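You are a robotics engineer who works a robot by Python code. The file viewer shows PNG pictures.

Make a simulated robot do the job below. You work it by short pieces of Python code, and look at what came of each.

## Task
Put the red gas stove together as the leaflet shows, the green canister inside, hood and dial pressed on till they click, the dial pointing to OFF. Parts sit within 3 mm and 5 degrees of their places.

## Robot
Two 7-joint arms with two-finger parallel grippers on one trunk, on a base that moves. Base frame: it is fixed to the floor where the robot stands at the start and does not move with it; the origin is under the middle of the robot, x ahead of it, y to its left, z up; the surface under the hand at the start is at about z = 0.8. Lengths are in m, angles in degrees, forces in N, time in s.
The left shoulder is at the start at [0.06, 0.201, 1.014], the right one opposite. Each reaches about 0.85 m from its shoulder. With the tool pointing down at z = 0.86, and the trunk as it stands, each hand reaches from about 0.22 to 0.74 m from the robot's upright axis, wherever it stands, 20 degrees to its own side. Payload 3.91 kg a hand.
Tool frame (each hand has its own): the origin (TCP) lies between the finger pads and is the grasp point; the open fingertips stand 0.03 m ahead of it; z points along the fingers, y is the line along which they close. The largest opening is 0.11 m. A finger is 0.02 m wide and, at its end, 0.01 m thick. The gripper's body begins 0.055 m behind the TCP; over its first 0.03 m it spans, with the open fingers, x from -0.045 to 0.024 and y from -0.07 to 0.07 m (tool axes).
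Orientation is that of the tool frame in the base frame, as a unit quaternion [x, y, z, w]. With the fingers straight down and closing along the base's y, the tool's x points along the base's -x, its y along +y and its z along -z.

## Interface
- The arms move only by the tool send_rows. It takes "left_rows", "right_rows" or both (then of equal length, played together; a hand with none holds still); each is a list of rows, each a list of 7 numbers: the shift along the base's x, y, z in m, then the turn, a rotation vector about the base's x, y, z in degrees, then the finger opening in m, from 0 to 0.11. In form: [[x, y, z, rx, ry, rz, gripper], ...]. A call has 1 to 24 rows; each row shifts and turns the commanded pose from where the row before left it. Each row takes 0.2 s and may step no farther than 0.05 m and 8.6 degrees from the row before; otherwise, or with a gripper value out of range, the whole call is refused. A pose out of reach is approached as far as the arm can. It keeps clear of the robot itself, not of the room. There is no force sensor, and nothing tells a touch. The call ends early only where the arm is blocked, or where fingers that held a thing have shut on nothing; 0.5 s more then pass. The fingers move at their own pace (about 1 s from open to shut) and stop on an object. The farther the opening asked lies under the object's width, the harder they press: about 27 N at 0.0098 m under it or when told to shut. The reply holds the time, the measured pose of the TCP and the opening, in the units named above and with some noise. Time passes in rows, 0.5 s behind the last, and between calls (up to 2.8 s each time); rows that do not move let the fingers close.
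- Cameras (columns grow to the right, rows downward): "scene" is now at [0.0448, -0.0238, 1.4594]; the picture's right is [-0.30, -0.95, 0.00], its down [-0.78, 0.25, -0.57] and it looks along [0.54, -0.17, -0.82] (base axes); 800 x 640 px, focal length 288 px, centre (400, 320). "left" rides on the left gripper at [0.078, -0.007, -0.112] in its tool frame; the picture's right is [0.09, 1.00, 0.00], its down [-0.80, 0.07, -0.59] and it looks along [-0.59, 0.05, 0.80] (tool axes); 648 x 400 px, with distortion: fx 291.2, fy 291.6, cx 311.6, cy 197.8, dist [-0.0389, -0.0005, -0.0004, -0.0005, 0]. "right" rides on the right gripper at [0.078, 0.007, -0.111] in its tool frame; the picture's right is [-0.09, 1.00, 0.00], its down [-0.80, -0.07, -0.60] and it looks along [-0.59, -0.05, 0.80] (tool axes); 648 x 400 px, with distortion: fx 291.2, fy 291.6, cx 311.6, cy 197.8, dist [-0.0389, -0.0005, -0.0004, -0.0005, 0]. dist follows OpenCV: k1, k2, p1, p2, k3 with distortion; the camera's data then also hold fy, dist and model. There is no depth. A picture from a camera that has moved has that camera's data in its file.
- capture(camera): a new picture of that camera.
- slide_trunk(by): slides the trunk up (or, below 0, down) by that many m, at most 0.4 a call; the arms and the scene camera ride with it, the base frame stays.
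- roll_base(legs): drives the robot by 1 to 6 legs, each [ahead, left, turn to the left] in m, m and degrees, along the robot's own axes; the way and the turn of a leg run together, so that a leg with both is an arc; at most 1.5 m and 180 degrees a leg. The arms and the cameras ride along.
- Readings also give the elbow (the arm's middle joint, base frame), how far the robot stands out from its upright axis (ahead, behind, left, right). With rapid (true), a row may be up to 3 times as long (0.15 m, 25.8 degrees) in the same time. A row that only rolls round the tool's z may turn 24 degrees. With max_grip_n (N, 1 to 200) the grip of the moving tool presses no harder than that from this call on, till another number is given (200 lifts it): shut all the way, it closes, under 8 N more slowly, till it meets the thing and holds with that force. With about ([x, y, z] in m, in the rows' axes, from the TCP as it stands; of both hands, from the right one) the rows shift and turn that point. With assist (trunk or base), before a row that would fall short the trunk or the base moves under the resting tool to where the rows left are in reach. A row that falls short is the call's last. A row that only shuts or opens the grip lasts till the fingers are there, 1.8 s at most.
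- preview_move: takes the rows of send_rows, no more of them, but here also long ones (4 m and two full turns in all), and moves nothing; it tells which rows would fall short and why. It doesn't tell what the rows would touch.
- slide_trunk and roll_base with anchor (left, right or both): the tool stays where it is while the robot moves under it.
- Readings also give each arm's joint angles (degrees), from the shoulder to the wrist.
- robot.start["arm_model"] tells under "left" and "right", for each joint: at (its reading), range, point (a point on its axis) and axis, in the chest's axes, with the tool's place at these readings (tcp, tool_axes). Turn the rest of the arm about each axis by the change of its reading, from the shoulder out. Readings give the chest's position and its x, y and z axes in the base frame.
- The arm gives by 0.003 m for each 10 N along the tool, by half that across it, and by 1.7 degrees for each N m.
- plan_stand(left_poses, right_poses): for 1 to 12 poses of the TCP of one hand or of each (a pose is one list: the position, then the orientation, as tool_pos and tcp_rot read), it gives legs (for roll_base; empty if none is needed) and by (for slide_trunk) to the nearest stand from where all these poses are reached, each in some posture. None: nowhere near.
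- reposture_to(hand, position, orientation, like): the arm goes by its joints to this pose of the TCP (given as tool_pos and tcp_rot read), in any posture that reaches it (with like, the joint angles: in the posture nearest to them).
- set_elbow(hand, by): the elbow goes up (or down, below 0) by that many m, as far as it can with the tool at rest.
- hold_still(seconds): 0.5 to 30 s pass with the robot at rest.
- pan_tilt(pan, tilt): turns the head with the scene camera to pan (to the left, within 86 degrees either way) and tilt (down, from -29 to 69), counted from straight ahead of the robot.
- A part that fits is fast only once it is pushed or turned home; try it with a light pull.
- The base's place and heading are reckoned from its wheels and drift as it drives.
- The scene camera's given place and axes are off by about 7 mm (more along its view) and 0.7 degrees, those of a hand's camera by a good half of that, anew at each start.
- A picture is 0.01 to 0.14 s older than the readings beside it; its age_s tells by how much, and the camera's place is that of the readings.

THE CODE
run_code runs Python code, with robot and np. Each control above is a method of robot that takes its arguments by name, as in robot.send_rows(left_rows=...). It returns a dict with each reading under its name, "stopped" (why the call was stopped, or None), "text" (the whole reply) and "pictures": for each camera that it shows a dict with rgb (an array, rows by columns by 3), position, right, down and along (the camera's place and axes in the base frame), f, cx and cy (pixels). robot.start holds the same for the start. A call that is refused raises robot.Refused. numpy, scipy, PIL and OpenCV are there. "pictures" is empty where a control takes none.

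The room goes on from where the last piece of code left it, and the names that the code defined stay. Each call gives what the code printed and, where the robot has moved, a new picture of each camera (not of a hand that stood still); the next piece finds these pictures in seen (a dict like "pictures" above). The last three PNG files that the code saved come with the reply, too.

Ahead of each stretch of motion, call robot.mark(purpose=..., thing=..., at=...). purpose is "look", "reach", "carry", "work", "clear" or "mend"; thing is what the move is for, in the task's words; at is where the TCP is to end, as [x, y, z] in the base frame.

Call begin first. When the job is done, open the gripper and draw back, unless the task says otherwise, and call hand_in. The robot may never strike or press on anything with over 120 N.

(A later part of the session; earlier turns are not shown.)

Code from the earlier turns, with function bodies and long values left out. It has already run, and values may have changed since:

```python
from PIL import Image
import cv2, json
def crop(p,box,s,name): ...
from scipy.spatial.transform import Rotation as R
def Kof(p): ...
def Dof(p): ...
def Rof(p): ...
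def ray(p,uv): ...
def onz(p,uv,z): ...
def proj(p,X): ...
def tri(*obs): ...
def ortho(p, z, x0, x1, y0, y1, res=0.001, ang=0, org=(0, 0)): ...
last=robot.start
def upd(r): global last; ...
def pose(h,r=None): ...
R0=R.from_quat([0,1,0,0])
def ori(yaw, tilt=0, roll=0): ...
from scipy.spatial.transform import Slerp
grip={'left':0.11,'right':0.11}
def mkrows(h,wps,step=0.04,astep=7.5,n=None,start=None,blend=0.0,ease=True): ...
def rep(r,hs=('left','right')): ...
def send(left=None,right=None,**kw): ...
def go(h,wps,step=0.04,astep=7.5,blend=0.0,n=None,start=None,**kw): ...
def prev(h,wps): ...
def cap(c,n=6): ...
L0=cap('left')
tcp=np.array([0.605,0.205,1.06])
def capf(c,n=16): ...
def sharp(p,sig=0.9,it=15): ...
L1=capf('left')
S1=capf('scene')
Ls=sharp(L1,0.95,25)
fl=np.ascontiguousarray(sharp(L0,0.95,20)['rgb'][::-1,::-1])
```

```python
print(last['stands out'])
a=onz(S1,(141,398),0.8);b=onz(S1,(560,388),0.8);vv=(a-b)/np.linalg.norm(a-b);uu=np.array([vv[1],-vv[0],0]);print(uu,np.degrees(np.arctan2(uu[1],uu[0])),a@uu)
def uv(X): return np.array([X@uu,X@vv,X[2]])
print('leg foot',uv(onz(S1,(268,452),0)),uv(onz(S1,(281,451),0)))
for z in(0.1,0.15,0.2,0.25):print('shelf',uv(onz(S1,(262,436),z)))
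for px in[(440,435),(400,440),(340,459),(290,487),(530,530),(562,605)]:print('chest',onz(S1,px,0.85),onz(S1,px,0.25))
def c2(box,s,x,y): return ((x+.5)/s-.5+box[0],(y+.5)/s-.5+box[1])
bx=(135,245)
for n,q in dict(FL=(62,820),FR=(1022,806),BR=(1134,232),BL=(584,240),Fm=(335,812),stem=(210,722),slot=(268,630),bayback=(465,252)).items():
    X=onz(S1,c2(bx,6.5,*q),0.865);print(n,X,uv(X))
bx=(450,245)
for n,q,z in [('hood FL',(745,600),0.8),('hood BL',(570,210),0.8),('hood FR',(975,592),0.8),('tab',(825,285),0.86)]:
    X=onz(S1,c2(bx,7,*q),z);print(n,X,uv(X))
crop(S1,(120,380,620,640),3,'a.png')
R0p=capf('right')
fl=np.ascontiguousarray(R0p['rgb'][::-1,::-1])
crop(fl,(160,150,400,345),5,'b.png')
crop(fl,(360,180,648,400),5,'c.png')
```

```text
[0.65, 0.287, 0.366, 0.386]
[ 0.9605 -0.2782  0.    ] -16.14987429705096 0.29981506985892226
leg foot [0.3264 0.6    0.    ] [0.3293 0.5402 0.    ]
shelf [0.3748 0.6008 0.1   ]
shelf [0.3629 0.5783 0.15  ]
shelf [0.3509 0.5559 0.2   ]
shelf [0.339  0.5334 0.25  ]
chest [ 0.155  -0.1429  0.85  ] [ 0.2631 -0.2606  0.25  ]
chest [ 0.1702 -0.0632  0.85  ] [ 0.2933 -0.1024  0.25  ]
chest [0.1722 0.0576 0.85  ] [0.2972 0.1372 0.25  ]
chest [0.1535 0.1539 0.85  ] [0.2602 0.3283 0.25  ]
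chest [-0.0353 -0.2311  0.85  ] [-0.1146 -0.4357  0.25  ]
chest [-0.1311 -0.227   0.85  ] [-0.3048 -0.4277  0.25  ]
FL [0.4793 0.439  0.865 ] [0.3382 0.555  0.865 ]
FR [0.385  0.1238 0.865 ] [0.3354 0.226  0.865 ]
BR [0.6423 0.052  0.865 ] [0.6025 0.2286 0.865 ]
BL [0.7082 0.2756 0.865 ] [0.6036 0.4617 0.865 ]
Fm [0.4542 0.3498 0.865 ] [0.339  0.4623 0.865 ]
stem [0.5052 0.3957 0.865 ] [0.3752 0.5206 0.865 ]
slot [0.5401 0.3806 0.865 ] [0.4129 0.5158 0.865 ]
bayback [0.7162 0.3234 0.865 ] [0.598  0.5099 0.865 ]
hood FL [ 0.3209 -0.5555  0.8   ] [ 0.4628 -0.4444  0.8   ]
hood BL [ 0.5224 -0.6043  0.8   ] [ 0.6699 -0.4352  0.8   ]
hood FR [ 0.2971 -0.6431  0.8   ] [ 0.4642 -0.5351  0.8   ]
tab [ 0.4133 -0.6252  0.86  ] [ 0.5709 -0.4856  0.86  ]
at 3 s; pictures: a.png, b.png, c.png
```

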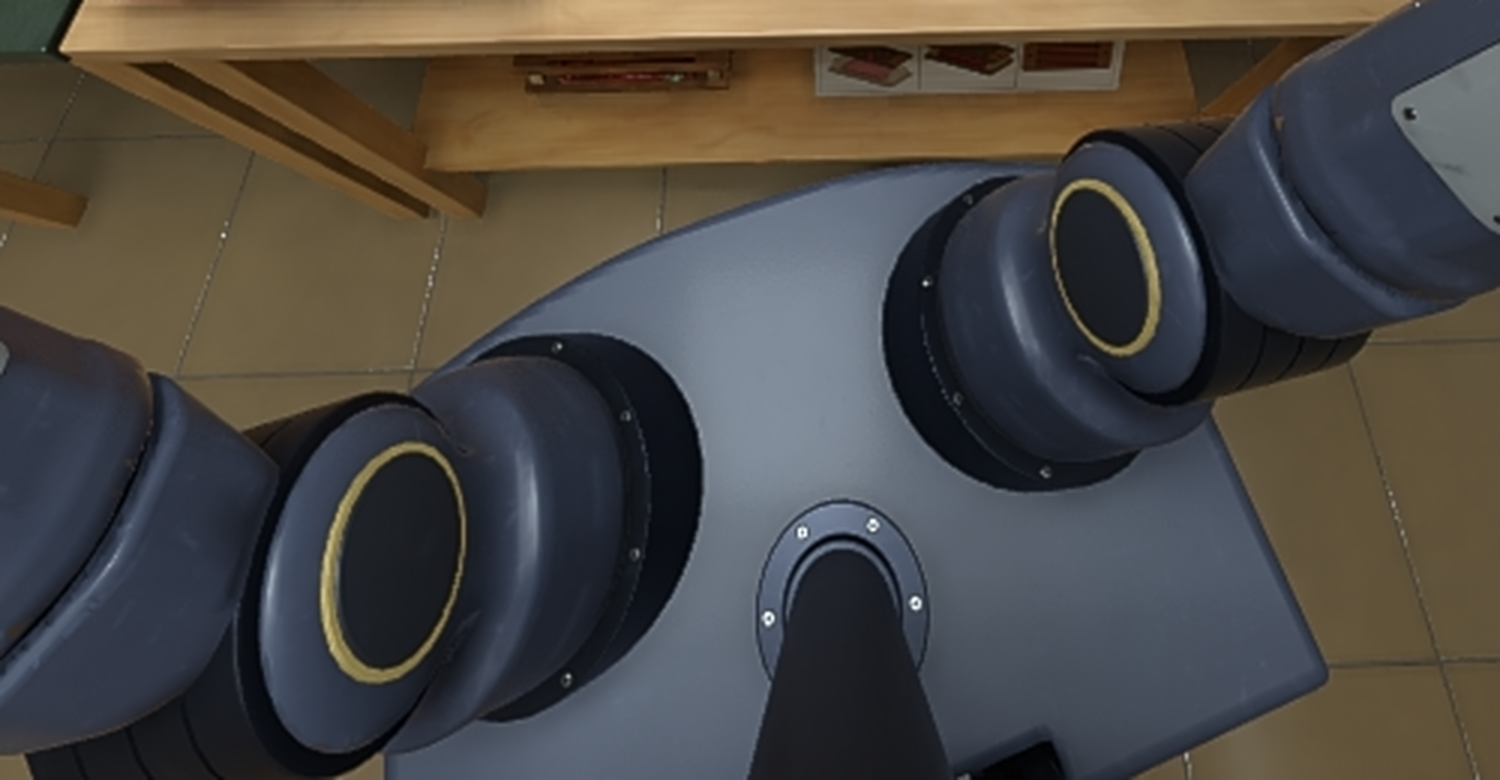

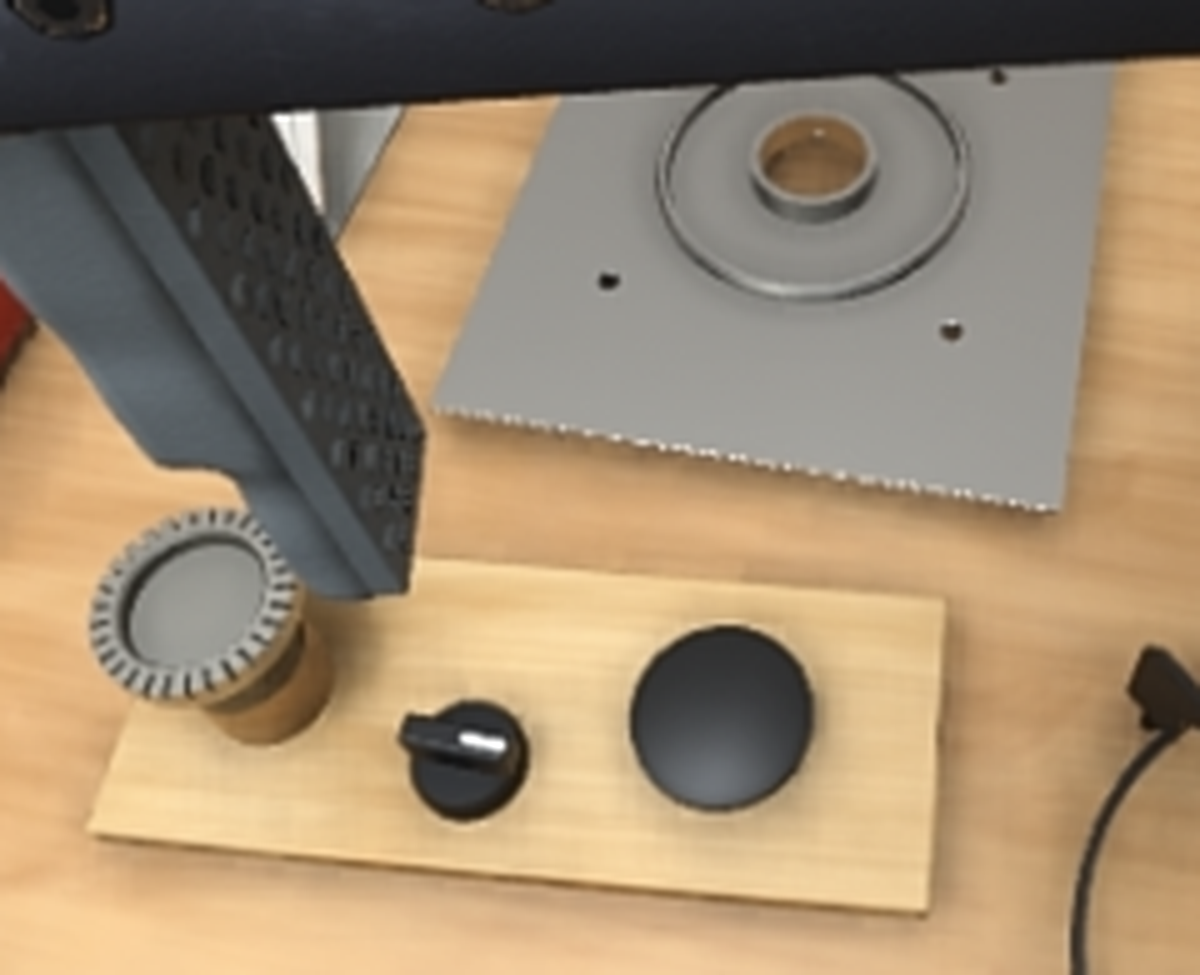

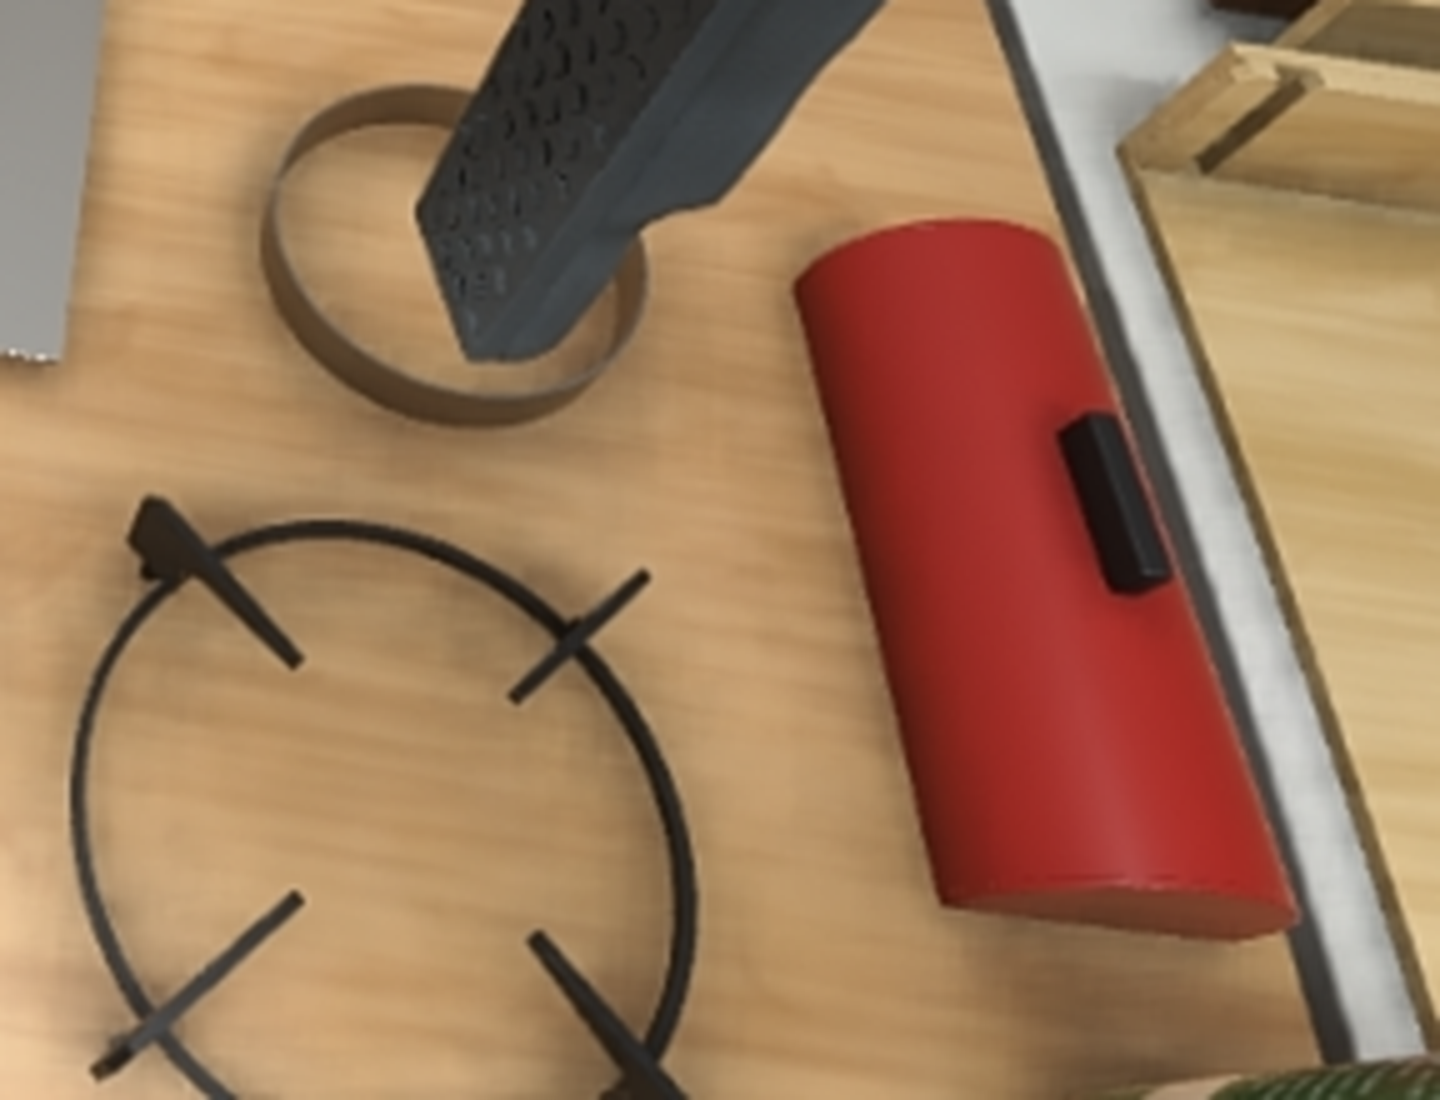

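```python
from scipy.optimize import least_squares
AM=robot.start['arm_model']
def fk(h,q,full=False):
    m=AM[h];Rm=np.eye(3);t=np.zeros(3);pts=[]
    for i in range(7):
        a=np.array(m['axis'][i]);a/=np.linalg.norm(a);p=np.array(m['point'][i]);pts.append(Rm@p+t)
        Ri=R.from_rotvec(a*np.radians(q[i]-m['at'][i])).as_matrix()
        t=t+Rm@(p-Ri@p);Rm=Rm@Ri
    out=Rm@np.array(m['tcp'])+t,R.from_matrix(Rm@np.array(m['tool_axes']).T)
    return out+(np.array(pts),) if full else out
def ik(h,pos,rot,chest,q0):
    rg=np.array(AM[h]['range']);q0=np.clip(q0,rg[:,0]+.1,rg[:,1]-.1)
    def f(q):
        p,r=fk(h,q);return np.r_[(p+chest-pos)*1000,(r*rot.inv()).as_rotvec(degrees=True)*3,(q-q0)*0.003]
    s=least_squares(f,q0,bounds=(rg[:,0],rg[:,1]));return s.x,np.abs(s.fun[:6]).max()
PSI=-16.15
def W(u,v,z): return uu*u+vv*v+np.array([0,0,z])
def oriT(yaw=0,tilt=0,roll=0): return ori(PSI+yaw,tilt,roll)
poses={'plate':(W(.724,-.056,.84),oriT()),'plateP':(W(.47,.345,.96),oriT()),'burn':(W(.474,.072,.97),oriT()),'burnP':(W(.47,.345,.99),oriT()),
'can':(W(.389,-.49,.9),oriT(180-40,-65)),'canP':(W(.505,.512,.87),oriT(0,25)),'hood':(W(.571,-.486,.875),oriT(0,15)),'hoodU':(W(.571,-.486,.95),oriT(0,15)),'hoodP':(W(.505,.512,.93),oriT(0,15)),'hoodPU':(W(.505,.512,1.0),oriT(0,15)),
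'dial':(W(.47,0,.86),oriT(90)),'dialP':(W(.375,.52,.96),oriT())}
for dz in(0,0.07):
    ch=np.array([0.0016,-0.001,1.0146+dz])+vv*0.168
    for n,(p,o) in poses.items():
        best=min((ik('right',p,o,ch,np.array([6,30,0,70,0,80,j7])) for j7 in(0,130,-130)),key=lambda x:round(x[1],1))
        wr=p-o.apply([0,0,.205]);print(dz,n,np.round(best[0]),round(best[1],2),round(np.linalg.norm(wr-ch-[0.0588,-0.201,0]),3))
print(robot.plan_stand(right_poses=[[float(x) for x in list(p)+list(o.as_quat())] for p,o in poses.values()])['text'])
```

```text
0 plate [ 15.  62. -10.  39. -10.  73.  -1.] 0.0 0.612
0 plateP [-37.  49.  -8.  73. -12.  69.  52.] 0.0 0.524
0 burn [ -8.  18.  -3. 104. -22.  62.  32.] 0.0 0.402
0 burnP [-37.  48.  -7.  70. -12.  74.  52.] 0.0 0.533
0 can [  48.   32.  -49.  107.  -43.  -55. -139.] 0.0 0.386
0 canP [-50.  81. -21.  43. -17.  60.  67.] 0.0 0.605
0 hood [ 64.  52.  -0.  30.   3.  70. -50.] 0.0 0.627
0 hoodU [ 62.  50.  -1.  21.   3.  81. -49.] 0.0 0.639
0 hoodP [-45.  80. -14.  28. -14.  78.  59.] 0.0 0.631
0 hoodPU [-45.  82. -14.  10. -14.  93.  56.] 0.0 0.648
0 dial [ 17.  25.   7. 113. -34.  44. -59.] 0.0 0.359
0 dialP [-52.  71.  -8.  41.  -6.  83.  66.] 0.0 0.609
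0.07 plate [ 17.  68. -10.  39. -10.  66.  -1.] 0.0 0.613
0.07 plateP [-37.  55. -11.  77. -10.  59.  51.] 0.0 0.508
0.07 burn [ -9.  25. -10. 109. -21.  49.  31.] 0.0 0.38
0.07 burnP [-37.  52. -10.  76. -11.  63.  52.] 0.0 0.514
0.07 can [  46.   50.  -57.  105.  -32.  -67. -136.] 0.0 0.397
0.07 canP [-49.  87. -23.  43. -16.  53.  69.] 0.0 0.604
0.07 hood [ 65.  58.   1.  32.   3.  63. -52.] 0.0 0.625
0.07 hoodU [ 63.  52.  -0.  30.   3.  70. -50.] 0.0 0.628
0.07 hoodP [-44.  84. -15.  34. -13.  69.  61.] 0.0 0.623
0.07 hoodPU [-45.  80. -14.  28. -14.  78.  59.] 0.0 0.631
0.07 dial [ 19.  35.   5. 114. -42.  34. -53.] 0.0 0.356
0.07 dialP [-51.  75.  -9.  47.  -5.  73.  66.] 0.0 0.595
legs: [[0.0, 0.0, 60.0]]
by: 0.1
at 3 s; pictures: scene
```

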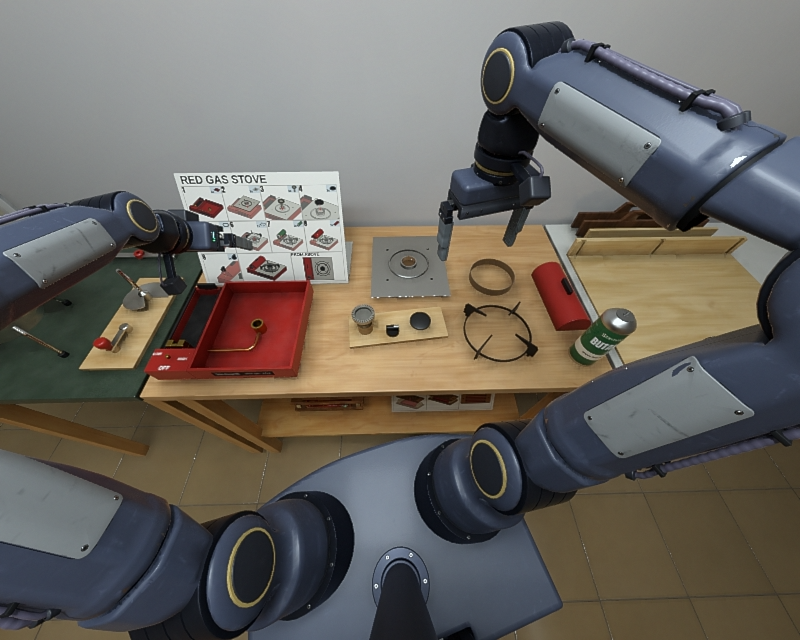

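```python
r1=last
sh=vv*0.168
robot.mark(purpose='reach',thing='top plate of the stove',at=[float(x) for x in pose('right')[0]+sh])
r=upd(robot.roll_base(legs=[[float(sh[0]),float(sh[1]),0]]));rep(r)
S2=capf('scene');R2=capf('right');r2=r
print(r['stands out'])
```

```text
t 4.7 stopped None base [0.0445, 0.161, -0.0] chest [0.049, 0.1609, 1.0152]
  left [0.6523 0.3671 1.0587] yaw,tilt,roll [-16.64  41.95  -0.27] gap 0.1101 J [-4.4, 21.1, -1.1, 90.2, -12.0, 29.5, -12.2]
  right [ 0.4144 -0.0926  1.156 ] yaw,tilt,roll [-0.23  0.   -0.11] gap 0.1097 J [6.3, 0.3, 19.5, 88.8, -19.7, 95.3, 12.2]
[0.649, 0.287, 0.366, 0.386]
at 5 s; pictures: scene, right, left
```

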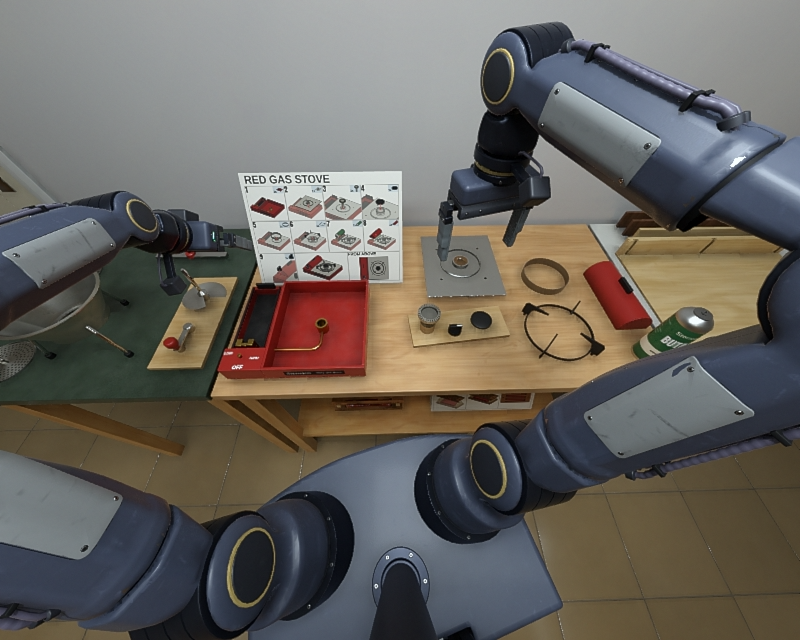

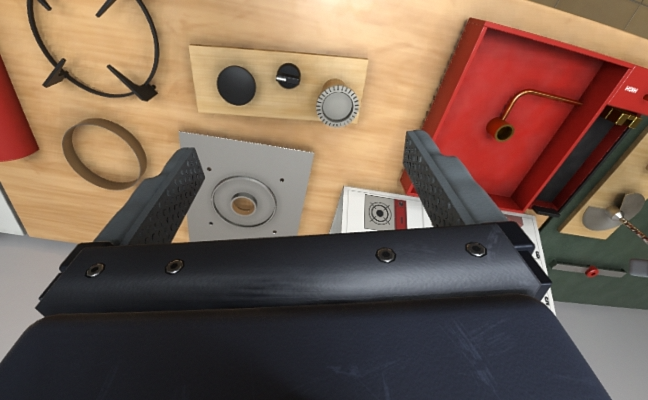

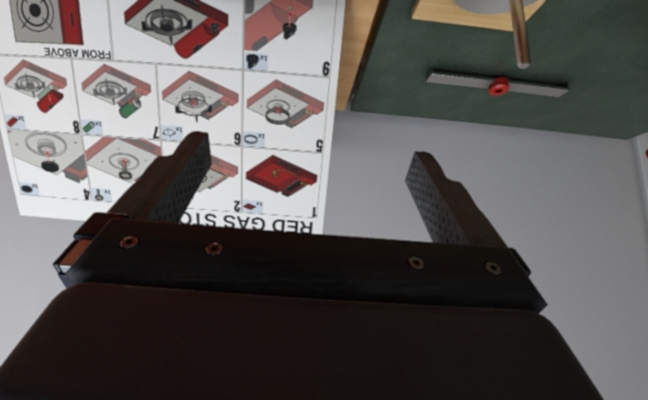

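```python
L2=capf('left')
def both(lw,rw,step=0.04,astep=7.5,blend=0,**kw):
    n=max(len(mkrows('left',lw,step,astep)),len(mkrows('right',rw,step,astep)))
    return send(mkrows('left',lw,step,astep,n=n,blend=blend),mkrows('right',rw,step,astep,n=n,blend=blend),**kw)
tr=W(0.65,-0.056,1.02)
robot.mark(purpose='reach',thing='top plate of the stove',at=list(W(0.724,-0.056,0.84)))
r=both([(W(0.43,0.535,1.0),oriT(-8,2))],[(tr,oriT())])
S3=capf('scene');R3=capf('right');L3=capf('left');r3=r
def flip(p): return np.ascontiguousarray(p['rgb'][::-1,::-1])
crop(flip(sharp(L3,0.9,12)),(220,150,648,400),3.6,'a.png')
crop(flip(R3),(170,150,500,400),4,'b.png')
```

```text
t 7.3 stopped None base [0.0445, 0.1609, -0.0] chest [0.0489, 0.16, 1.0147]
  left [0.5616 0.3931 1.0015] yaw,tilt,roll [-24.01   1.89  -0.07] gap 0.1101 J [-7.3, 26.9, -4.6, 83.3, -18.2, 70.0, -14.9]
  right [ 0.6072 -0.2355  1.021 ] yaw,tilt,roll [-16.21  -0.03   0.23] gap 0.1097 J [16.6, 35.9, 8.4, 55.9, -24.4, 85.1, 7.5]
at 7 s; pictures: scene, right, left, a.png, b.png
```

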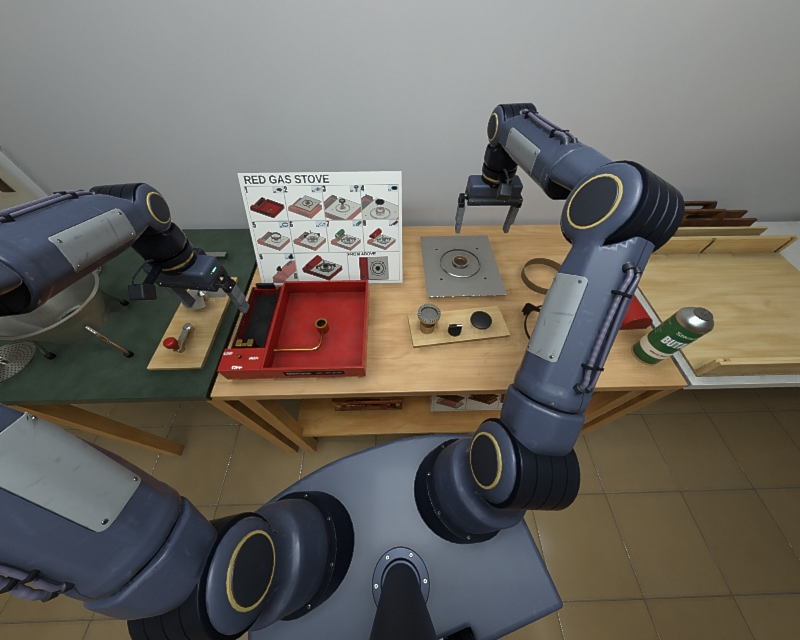

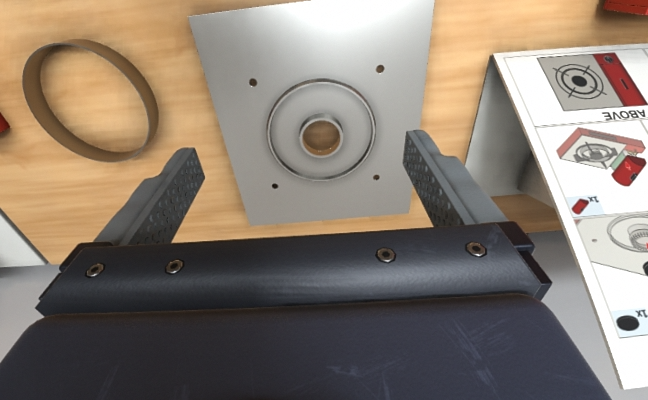

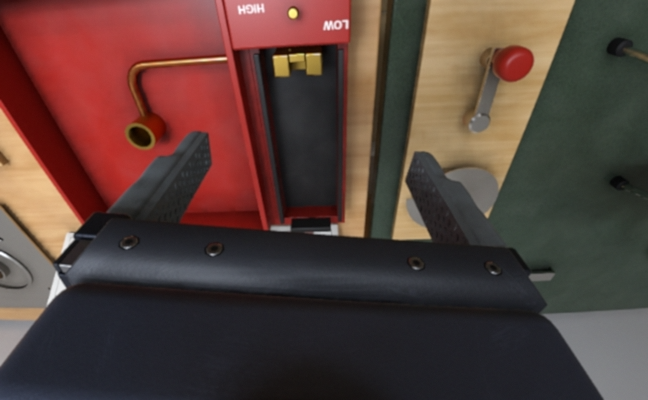

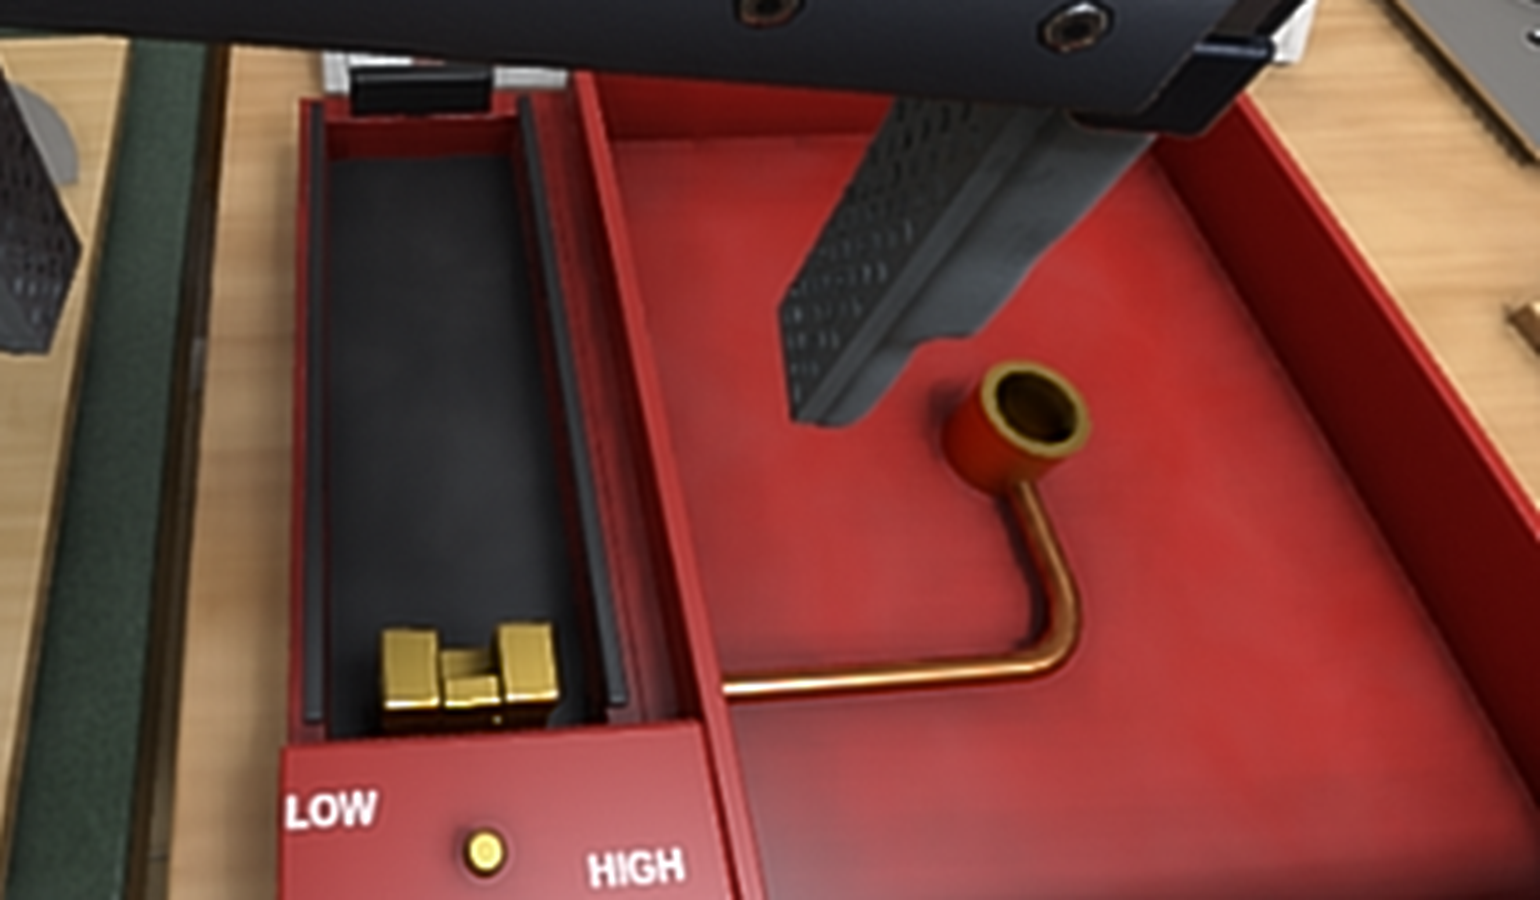

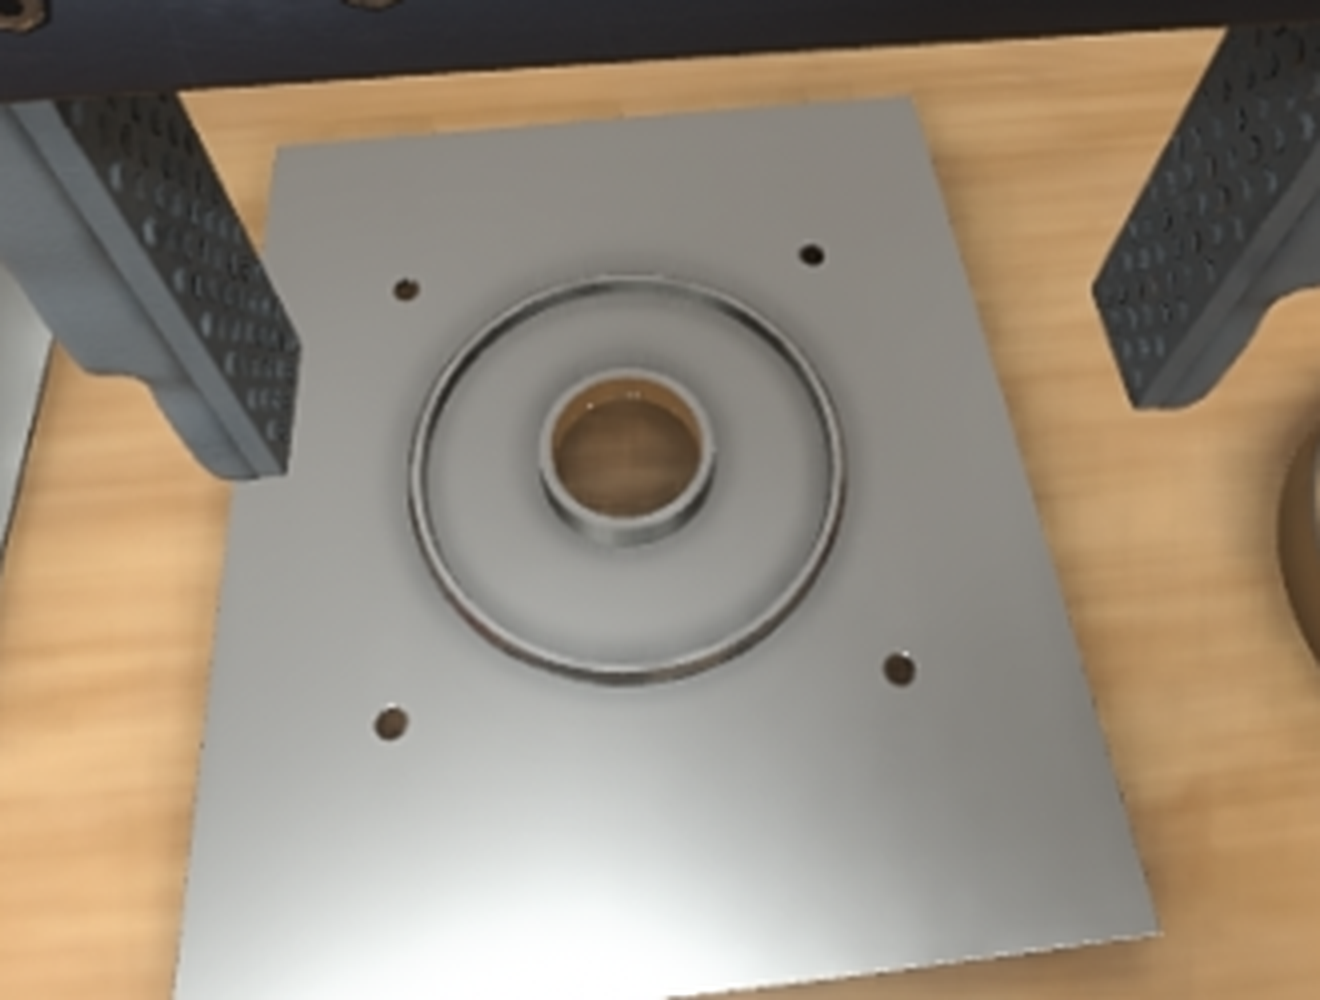

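```python
print([robot.capture(camera='right')['pictures']['right']['position'] for i in range(3)])
V={}
def addv(n,p,cam,stand=1): p['cam']=cam;p['stand']=stand;p['name']=n;V[n]=p;return p
L0f=L0
for n,p,c,s in[('S1',S1,'scene',0),('L0',L0,'left',0),('R0',R0p,'right',0),('L1',L1,'left',0),('S2',S2,'scene',1),('R2',R2,'right',1),('L2',L2,'left',1),('S3',S3,'scene',1),('R3',R3,'right',1),('L3',L3,'left',1)]:addv(n,p,c,s)
def orthoT(p,z,u0,u1,v0,v1,res=0.001): return ortho(p,z,u0,u1,v0,v1,res,PSI)
c_,s_=np.cos(np.radians(PSI)),np.sin(np.radians(PSI));uu=np.array([c_,s_,0]);vv=np.array([-s_,c_,0])
def woodmask(im):
    h=cv2.cvtColor(im,cv2.COLOR_RGB2HSV)
    return ((h[...,0]>=10)&(h[...,0]<=22)&(h[...,1]>50)&(h[...,1]<175)&(h[...,2]>110))
def hp(im,m,s1=1.5,s2=6):
    g=np.log(im[...,1:].astype('f4').mean(-1)+5);m=m.astype('f4')
    b=lambda s:cv2.GaussianBlur(g*m,(0,0),s)/(cv2.GaussianBlur(m,(0,0),s)+1e-4)
    return (b(s1)-b(s2))*m
ims=[]
for n in['S3','R2','R3','L0']:
    o=orthoT(V[n],0.8,0.3,0.9,-0.55,0.6);m=cv2.erode(woodmask(o).astype('u1'),np.ones((11,11)))
    ims.append(np.clip(128+hp(o,m)*4000,0,255).astype('u1'))
Image.fromarray(np.vstack([np.hstack(ims[:2]),np.hstack(ims[2:])])).save('a.png')
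```

```text
[array([ 0.5331, -0.2074,  1.1322]), array([ 0.5331, -0.2074,  1.1322]), array([ 0.5331, -0.2074,  1.1322])]
at 7 s; pictures: none, as the robot has not moved
```

View /workdir/runs/start0/a.png

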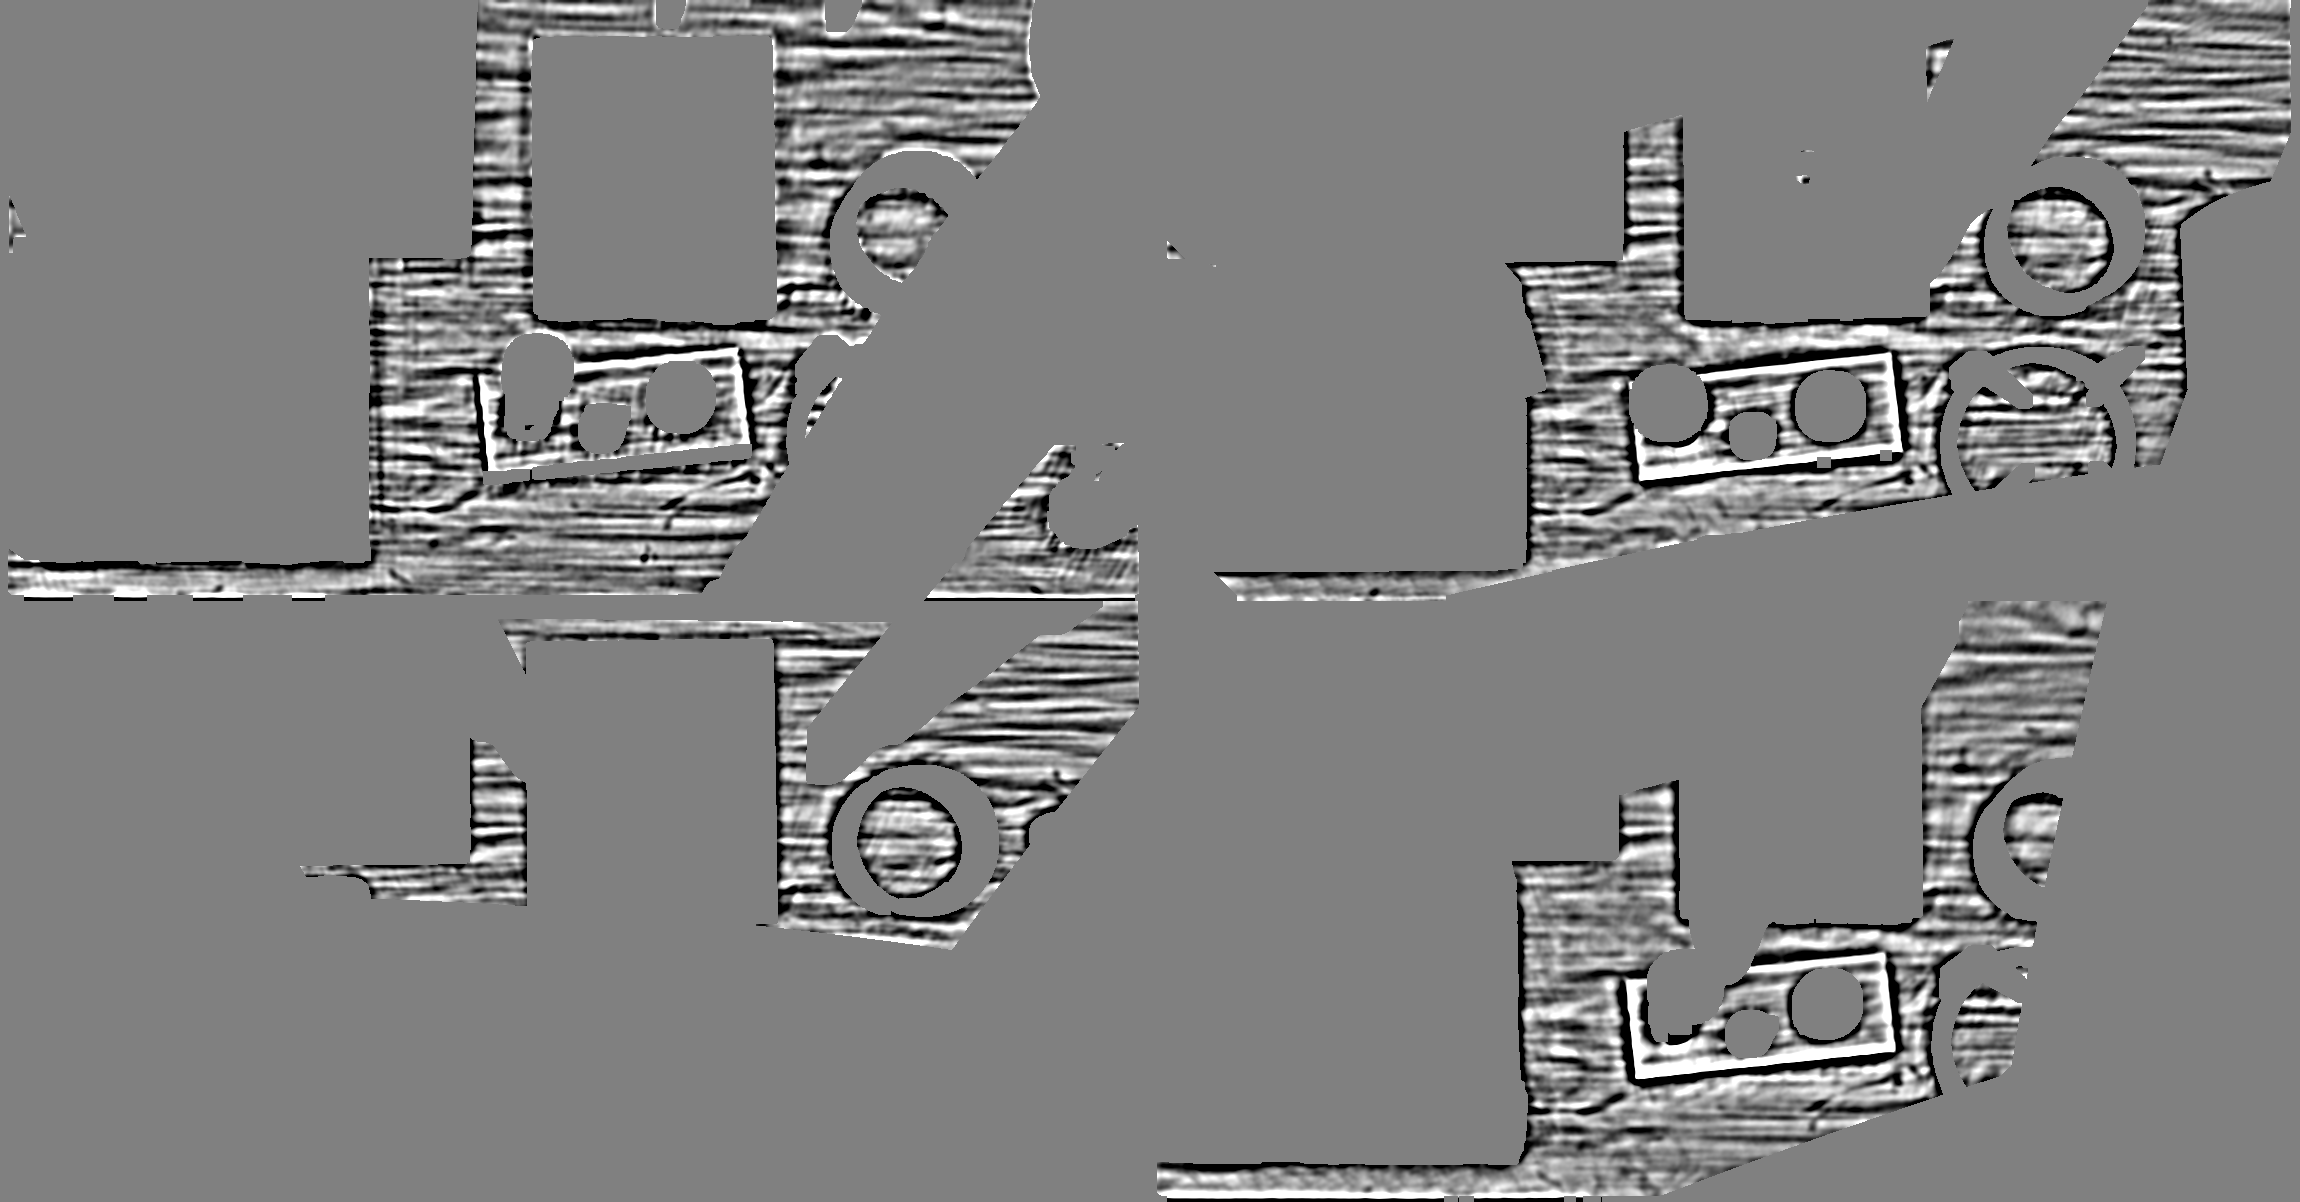

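```python
import os,time
from scipy.ndimage import map_coordinates, gaussian_filter1d
a_=robot.capture(camera='right')['pictures']['right']['rgb'].astype(float);b_=robot.capture(camera='right')['pictures']['right']['rgb'].astype(float);print('frame noise',(a_-b_).std(),os.cpu_count())
cnt=[0]
def save(im):
    cnt[0]+=1;(im if isinstance(im,Image.Image) else Image.fromarray(im)).save('v%03d.png'%cnt[0])
TW=np.array([uu,vv,[0,0,1]])  # world->table
def T(X): return np.array(X)@TW.T*1000
def Wm(X): return np.array(X,float)@TW/1000
def rv(d): return cv2.Rodrigues(np.radians(np.array(d,float)))[0]
PR={};PRI={}
def par(n,val,sd):
    PR[n]=np.array(val,float);PRI[n]=(np.array(val,float),np.ones(len(val))*np.array(sd,float))
par('m_scene',[0]*6,[5,5,8,.6,.6,.6]);par('m_left',[0]*6,[3,3,4,.35,.35,.35]);par('m_right',[0]*6,[3,3,4,.35,.35,.35]);par('st0',[0,0,0],[4,4,.4])
def camT(p,P=None):
    P=P or PR
    if '_R' not in p: p['_R']=TW@Rof(p);p['_t']=T(p['position'])
    m=P['m_'+p['cam']]
    if 'v_'+p['name'] in P: m=m+P['v_'+p['name']]
    t=p['_t']+p['_R']@m[:3];Rm=p['_R']@rv(m[3:])
    if p['stand']==0:
        s=P['st0'];Q=rv([0,0,s[2]]);t=Q@t+[s[0],s[1],0];Rm=Q@Rm
    return t,Rm
def pj(p,X,P=None,ct=None):
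    t,Rm=ct or camT(p,P);C=(np.atleast_2d(X)-t)@Rm;z=np.maximum(C[:,2],1);x=C[:,0]/z;y=C[:,1]/z;d=Dof(p);r2=np.minimum(x*x+y*y,4)
    k=1+d[0]*r2+d[1]*r2*r2
    return np.stack([p['f']*(x*k+2*d[2]*x*y+d[3]*(r2+2*x*x))+p['cx'],p.get('fy',p['f'])*(y*k+d[2]*(r2+2*y*y)+2*d[3]*x*y)+p['cy']],-1)
def rayT(p,q):
    t,Rm=camT(p);x=cv2.undistortPoints(np.array([[q]],float),Kof(p),Dof(p))[0,0];d=Rm@[x[0],x[1],1];return t,d/np.linalg.norm(d)
def hit(p,q,val,ax=2):
    o,d=rayT(p,q);return o+d*(val-o[ax])/d[ax]
def triT(*obs):
    A=np.zeros((3,3));b=np.zeros(3)
    for p,q in obs:
        o,d=rayT(p,q);M=np.eye(3)-np.outer(d,d);A+=M;b+=M@o
    X=np.linalg.solve(A,b);X=least_squares(lambda X:np.concatenate([pj(p,X)[0]-q for p,q in obs]),X).x
    return np.round(X,1),[np.round(pj(p,X)[0]-q,1) for p,q in obs]
def addv(n,p,cam,stand=1,r=None):
    p['cam']=cam;p['stand']=stand;p['name']=n;p['r']=r or last;V[n]=p;par('v_'+n,[0]*6,[.3,.3,.3,.06,.06,.06]);return p
for n,rr in dict(S1=r1,L0=robot.start,R0=r1,L1=r1,S2=r2,R2=r2,L2=r2,S3=r3,R3=r3,L3=r3).items(): addv(n,V[n],V[n]['cam'],V[n]['stand'],rr)
def show(p,box,s,curves=(),pts=(),ret=False,gam=1.0,tick=10):
    """zoom with ticks in true pixel coordinates; hand views are turned upright"""
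    x0,y0,x1,y1=[int(b) for b in box];fl=p['cam']!='scene'
    im=Image.fromarray(p['rgb']).crop((x0,y0,x1,y1));im=np.array(im.resize((int((x1-x0)*s),int((y1-y0)*s)),Image.BICUBIC))
    if gam!=1: im=(255*(im/255.)**gam).astype('u1')
    if fl: im=np.ascontiguousarray(im[::-1,::-1])
    def m(q):
        q=(np.atleast_2d(q)-[x0,y0]+.5)*s-.5
        return np.array([im.shape[1]-1,im.shape[0]-1])-q if fl else q
    cols=[(0,255,0),(0,255,255),(255,255,0),(255,0,255)]
    for i,c in enumerate(curves):
        q=m(pj(p,c))
        if len(q)==1: cv2.drawMarker(im,tuple(int(round(x)) for x in q[0]),cols[i%4],cv2.MARKER_CROSS,9,1)
        else: cv2.polylines(im,[(np.clip(q,-9000,9000)*16).round().astype('i4')],False,cols[i%4],1,cv2.LINE_AA,4)
    for q in pts: cv2.circle(im,tuple(int(round(x*16)) for x in m(q)[0]),20,(0,80,255),-1,cv2.LINE_AA,4)
    if tick:
        for x in range(-(-x0//tick)*tick,x1,tick):
            X=int(round(m([x,0])[0,0]));cv2.line(im,(X,0),(X,7),(255,255,0),1)
            if s*tick>=35 or x%(2*tick)==0:cv2.putText(im,str(x),(X-12,19),0,.38,(255,255,0),1,cv2.LINE_AA)
        for y in range(-(-y0//tick)*tick,y1,tick):
            Y=int(round(m([0,y])[0,1]));cv2.line(im,(0,Y),(7,Y),(255,255,0),1);cv2.putText(im,str(y),(9,Y+4),0,.38,(255,255,0),1,cv2.LINE_AA)
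    if ret: return im
    save(im);SH[cnt[0]]=(p,(x0,y0,x1,y1),s,fl,im.shape)
SH={}
def px(k,x,y):
    p,b,s,fl,sh=SH[k]
    if fl:x,y=sh[1]-1-x,sh[0]-1-y
    return p,np.array([(x+.5)/s-.5+b[0],(y+.5)/s-.5+b[1]])
def place(o,X):  # o=(u,v,z,yaw[,rx,ry])
    Q=rv([0,0,o[3]])
    if len(o)>4:Q=rv([o[4],o[5],0])@Q
    return np.atleast_2d(X)@Q.T+o[:3]
def seg(a,b,n=14,m=.06): t=np.linspace(m,1-m,n)[:,None];return np.array(a,float)*(1-t)+np.array(b,float)*t
def circ(c,r,a0=0,a1=360,n=32): t=np.radians(np.linspace(a0,a1,n));return np.array(c,float)+np.stack([r*np.cos(t),r*np.sin(t),0*t],-1)
def toolT(p):
    q,o=pose(p['cam'],p['r']);return T(q),TW@o.as_matrix()
def fing(p):
    t,Q=toolT(p);g=p['r'][p['cam']+'_finger_gap']*500
    return [np.array([[10,s*g,-30],[10,s*g,30],[-10,s*g,30],[-10,s*g,-30]])@Q.T+t for s in(1,-1)]
show(R3,(70,110,520,290),3.5,fing(R3))
show(L3,(90,110,540,290),3.5,fing(L3))
show(R2,(330,0,648,240),4.5)
```

```text
frame noise 4.509501861900167 2
at 7 s; pictures: v001.png, v002.png, v003.png
```

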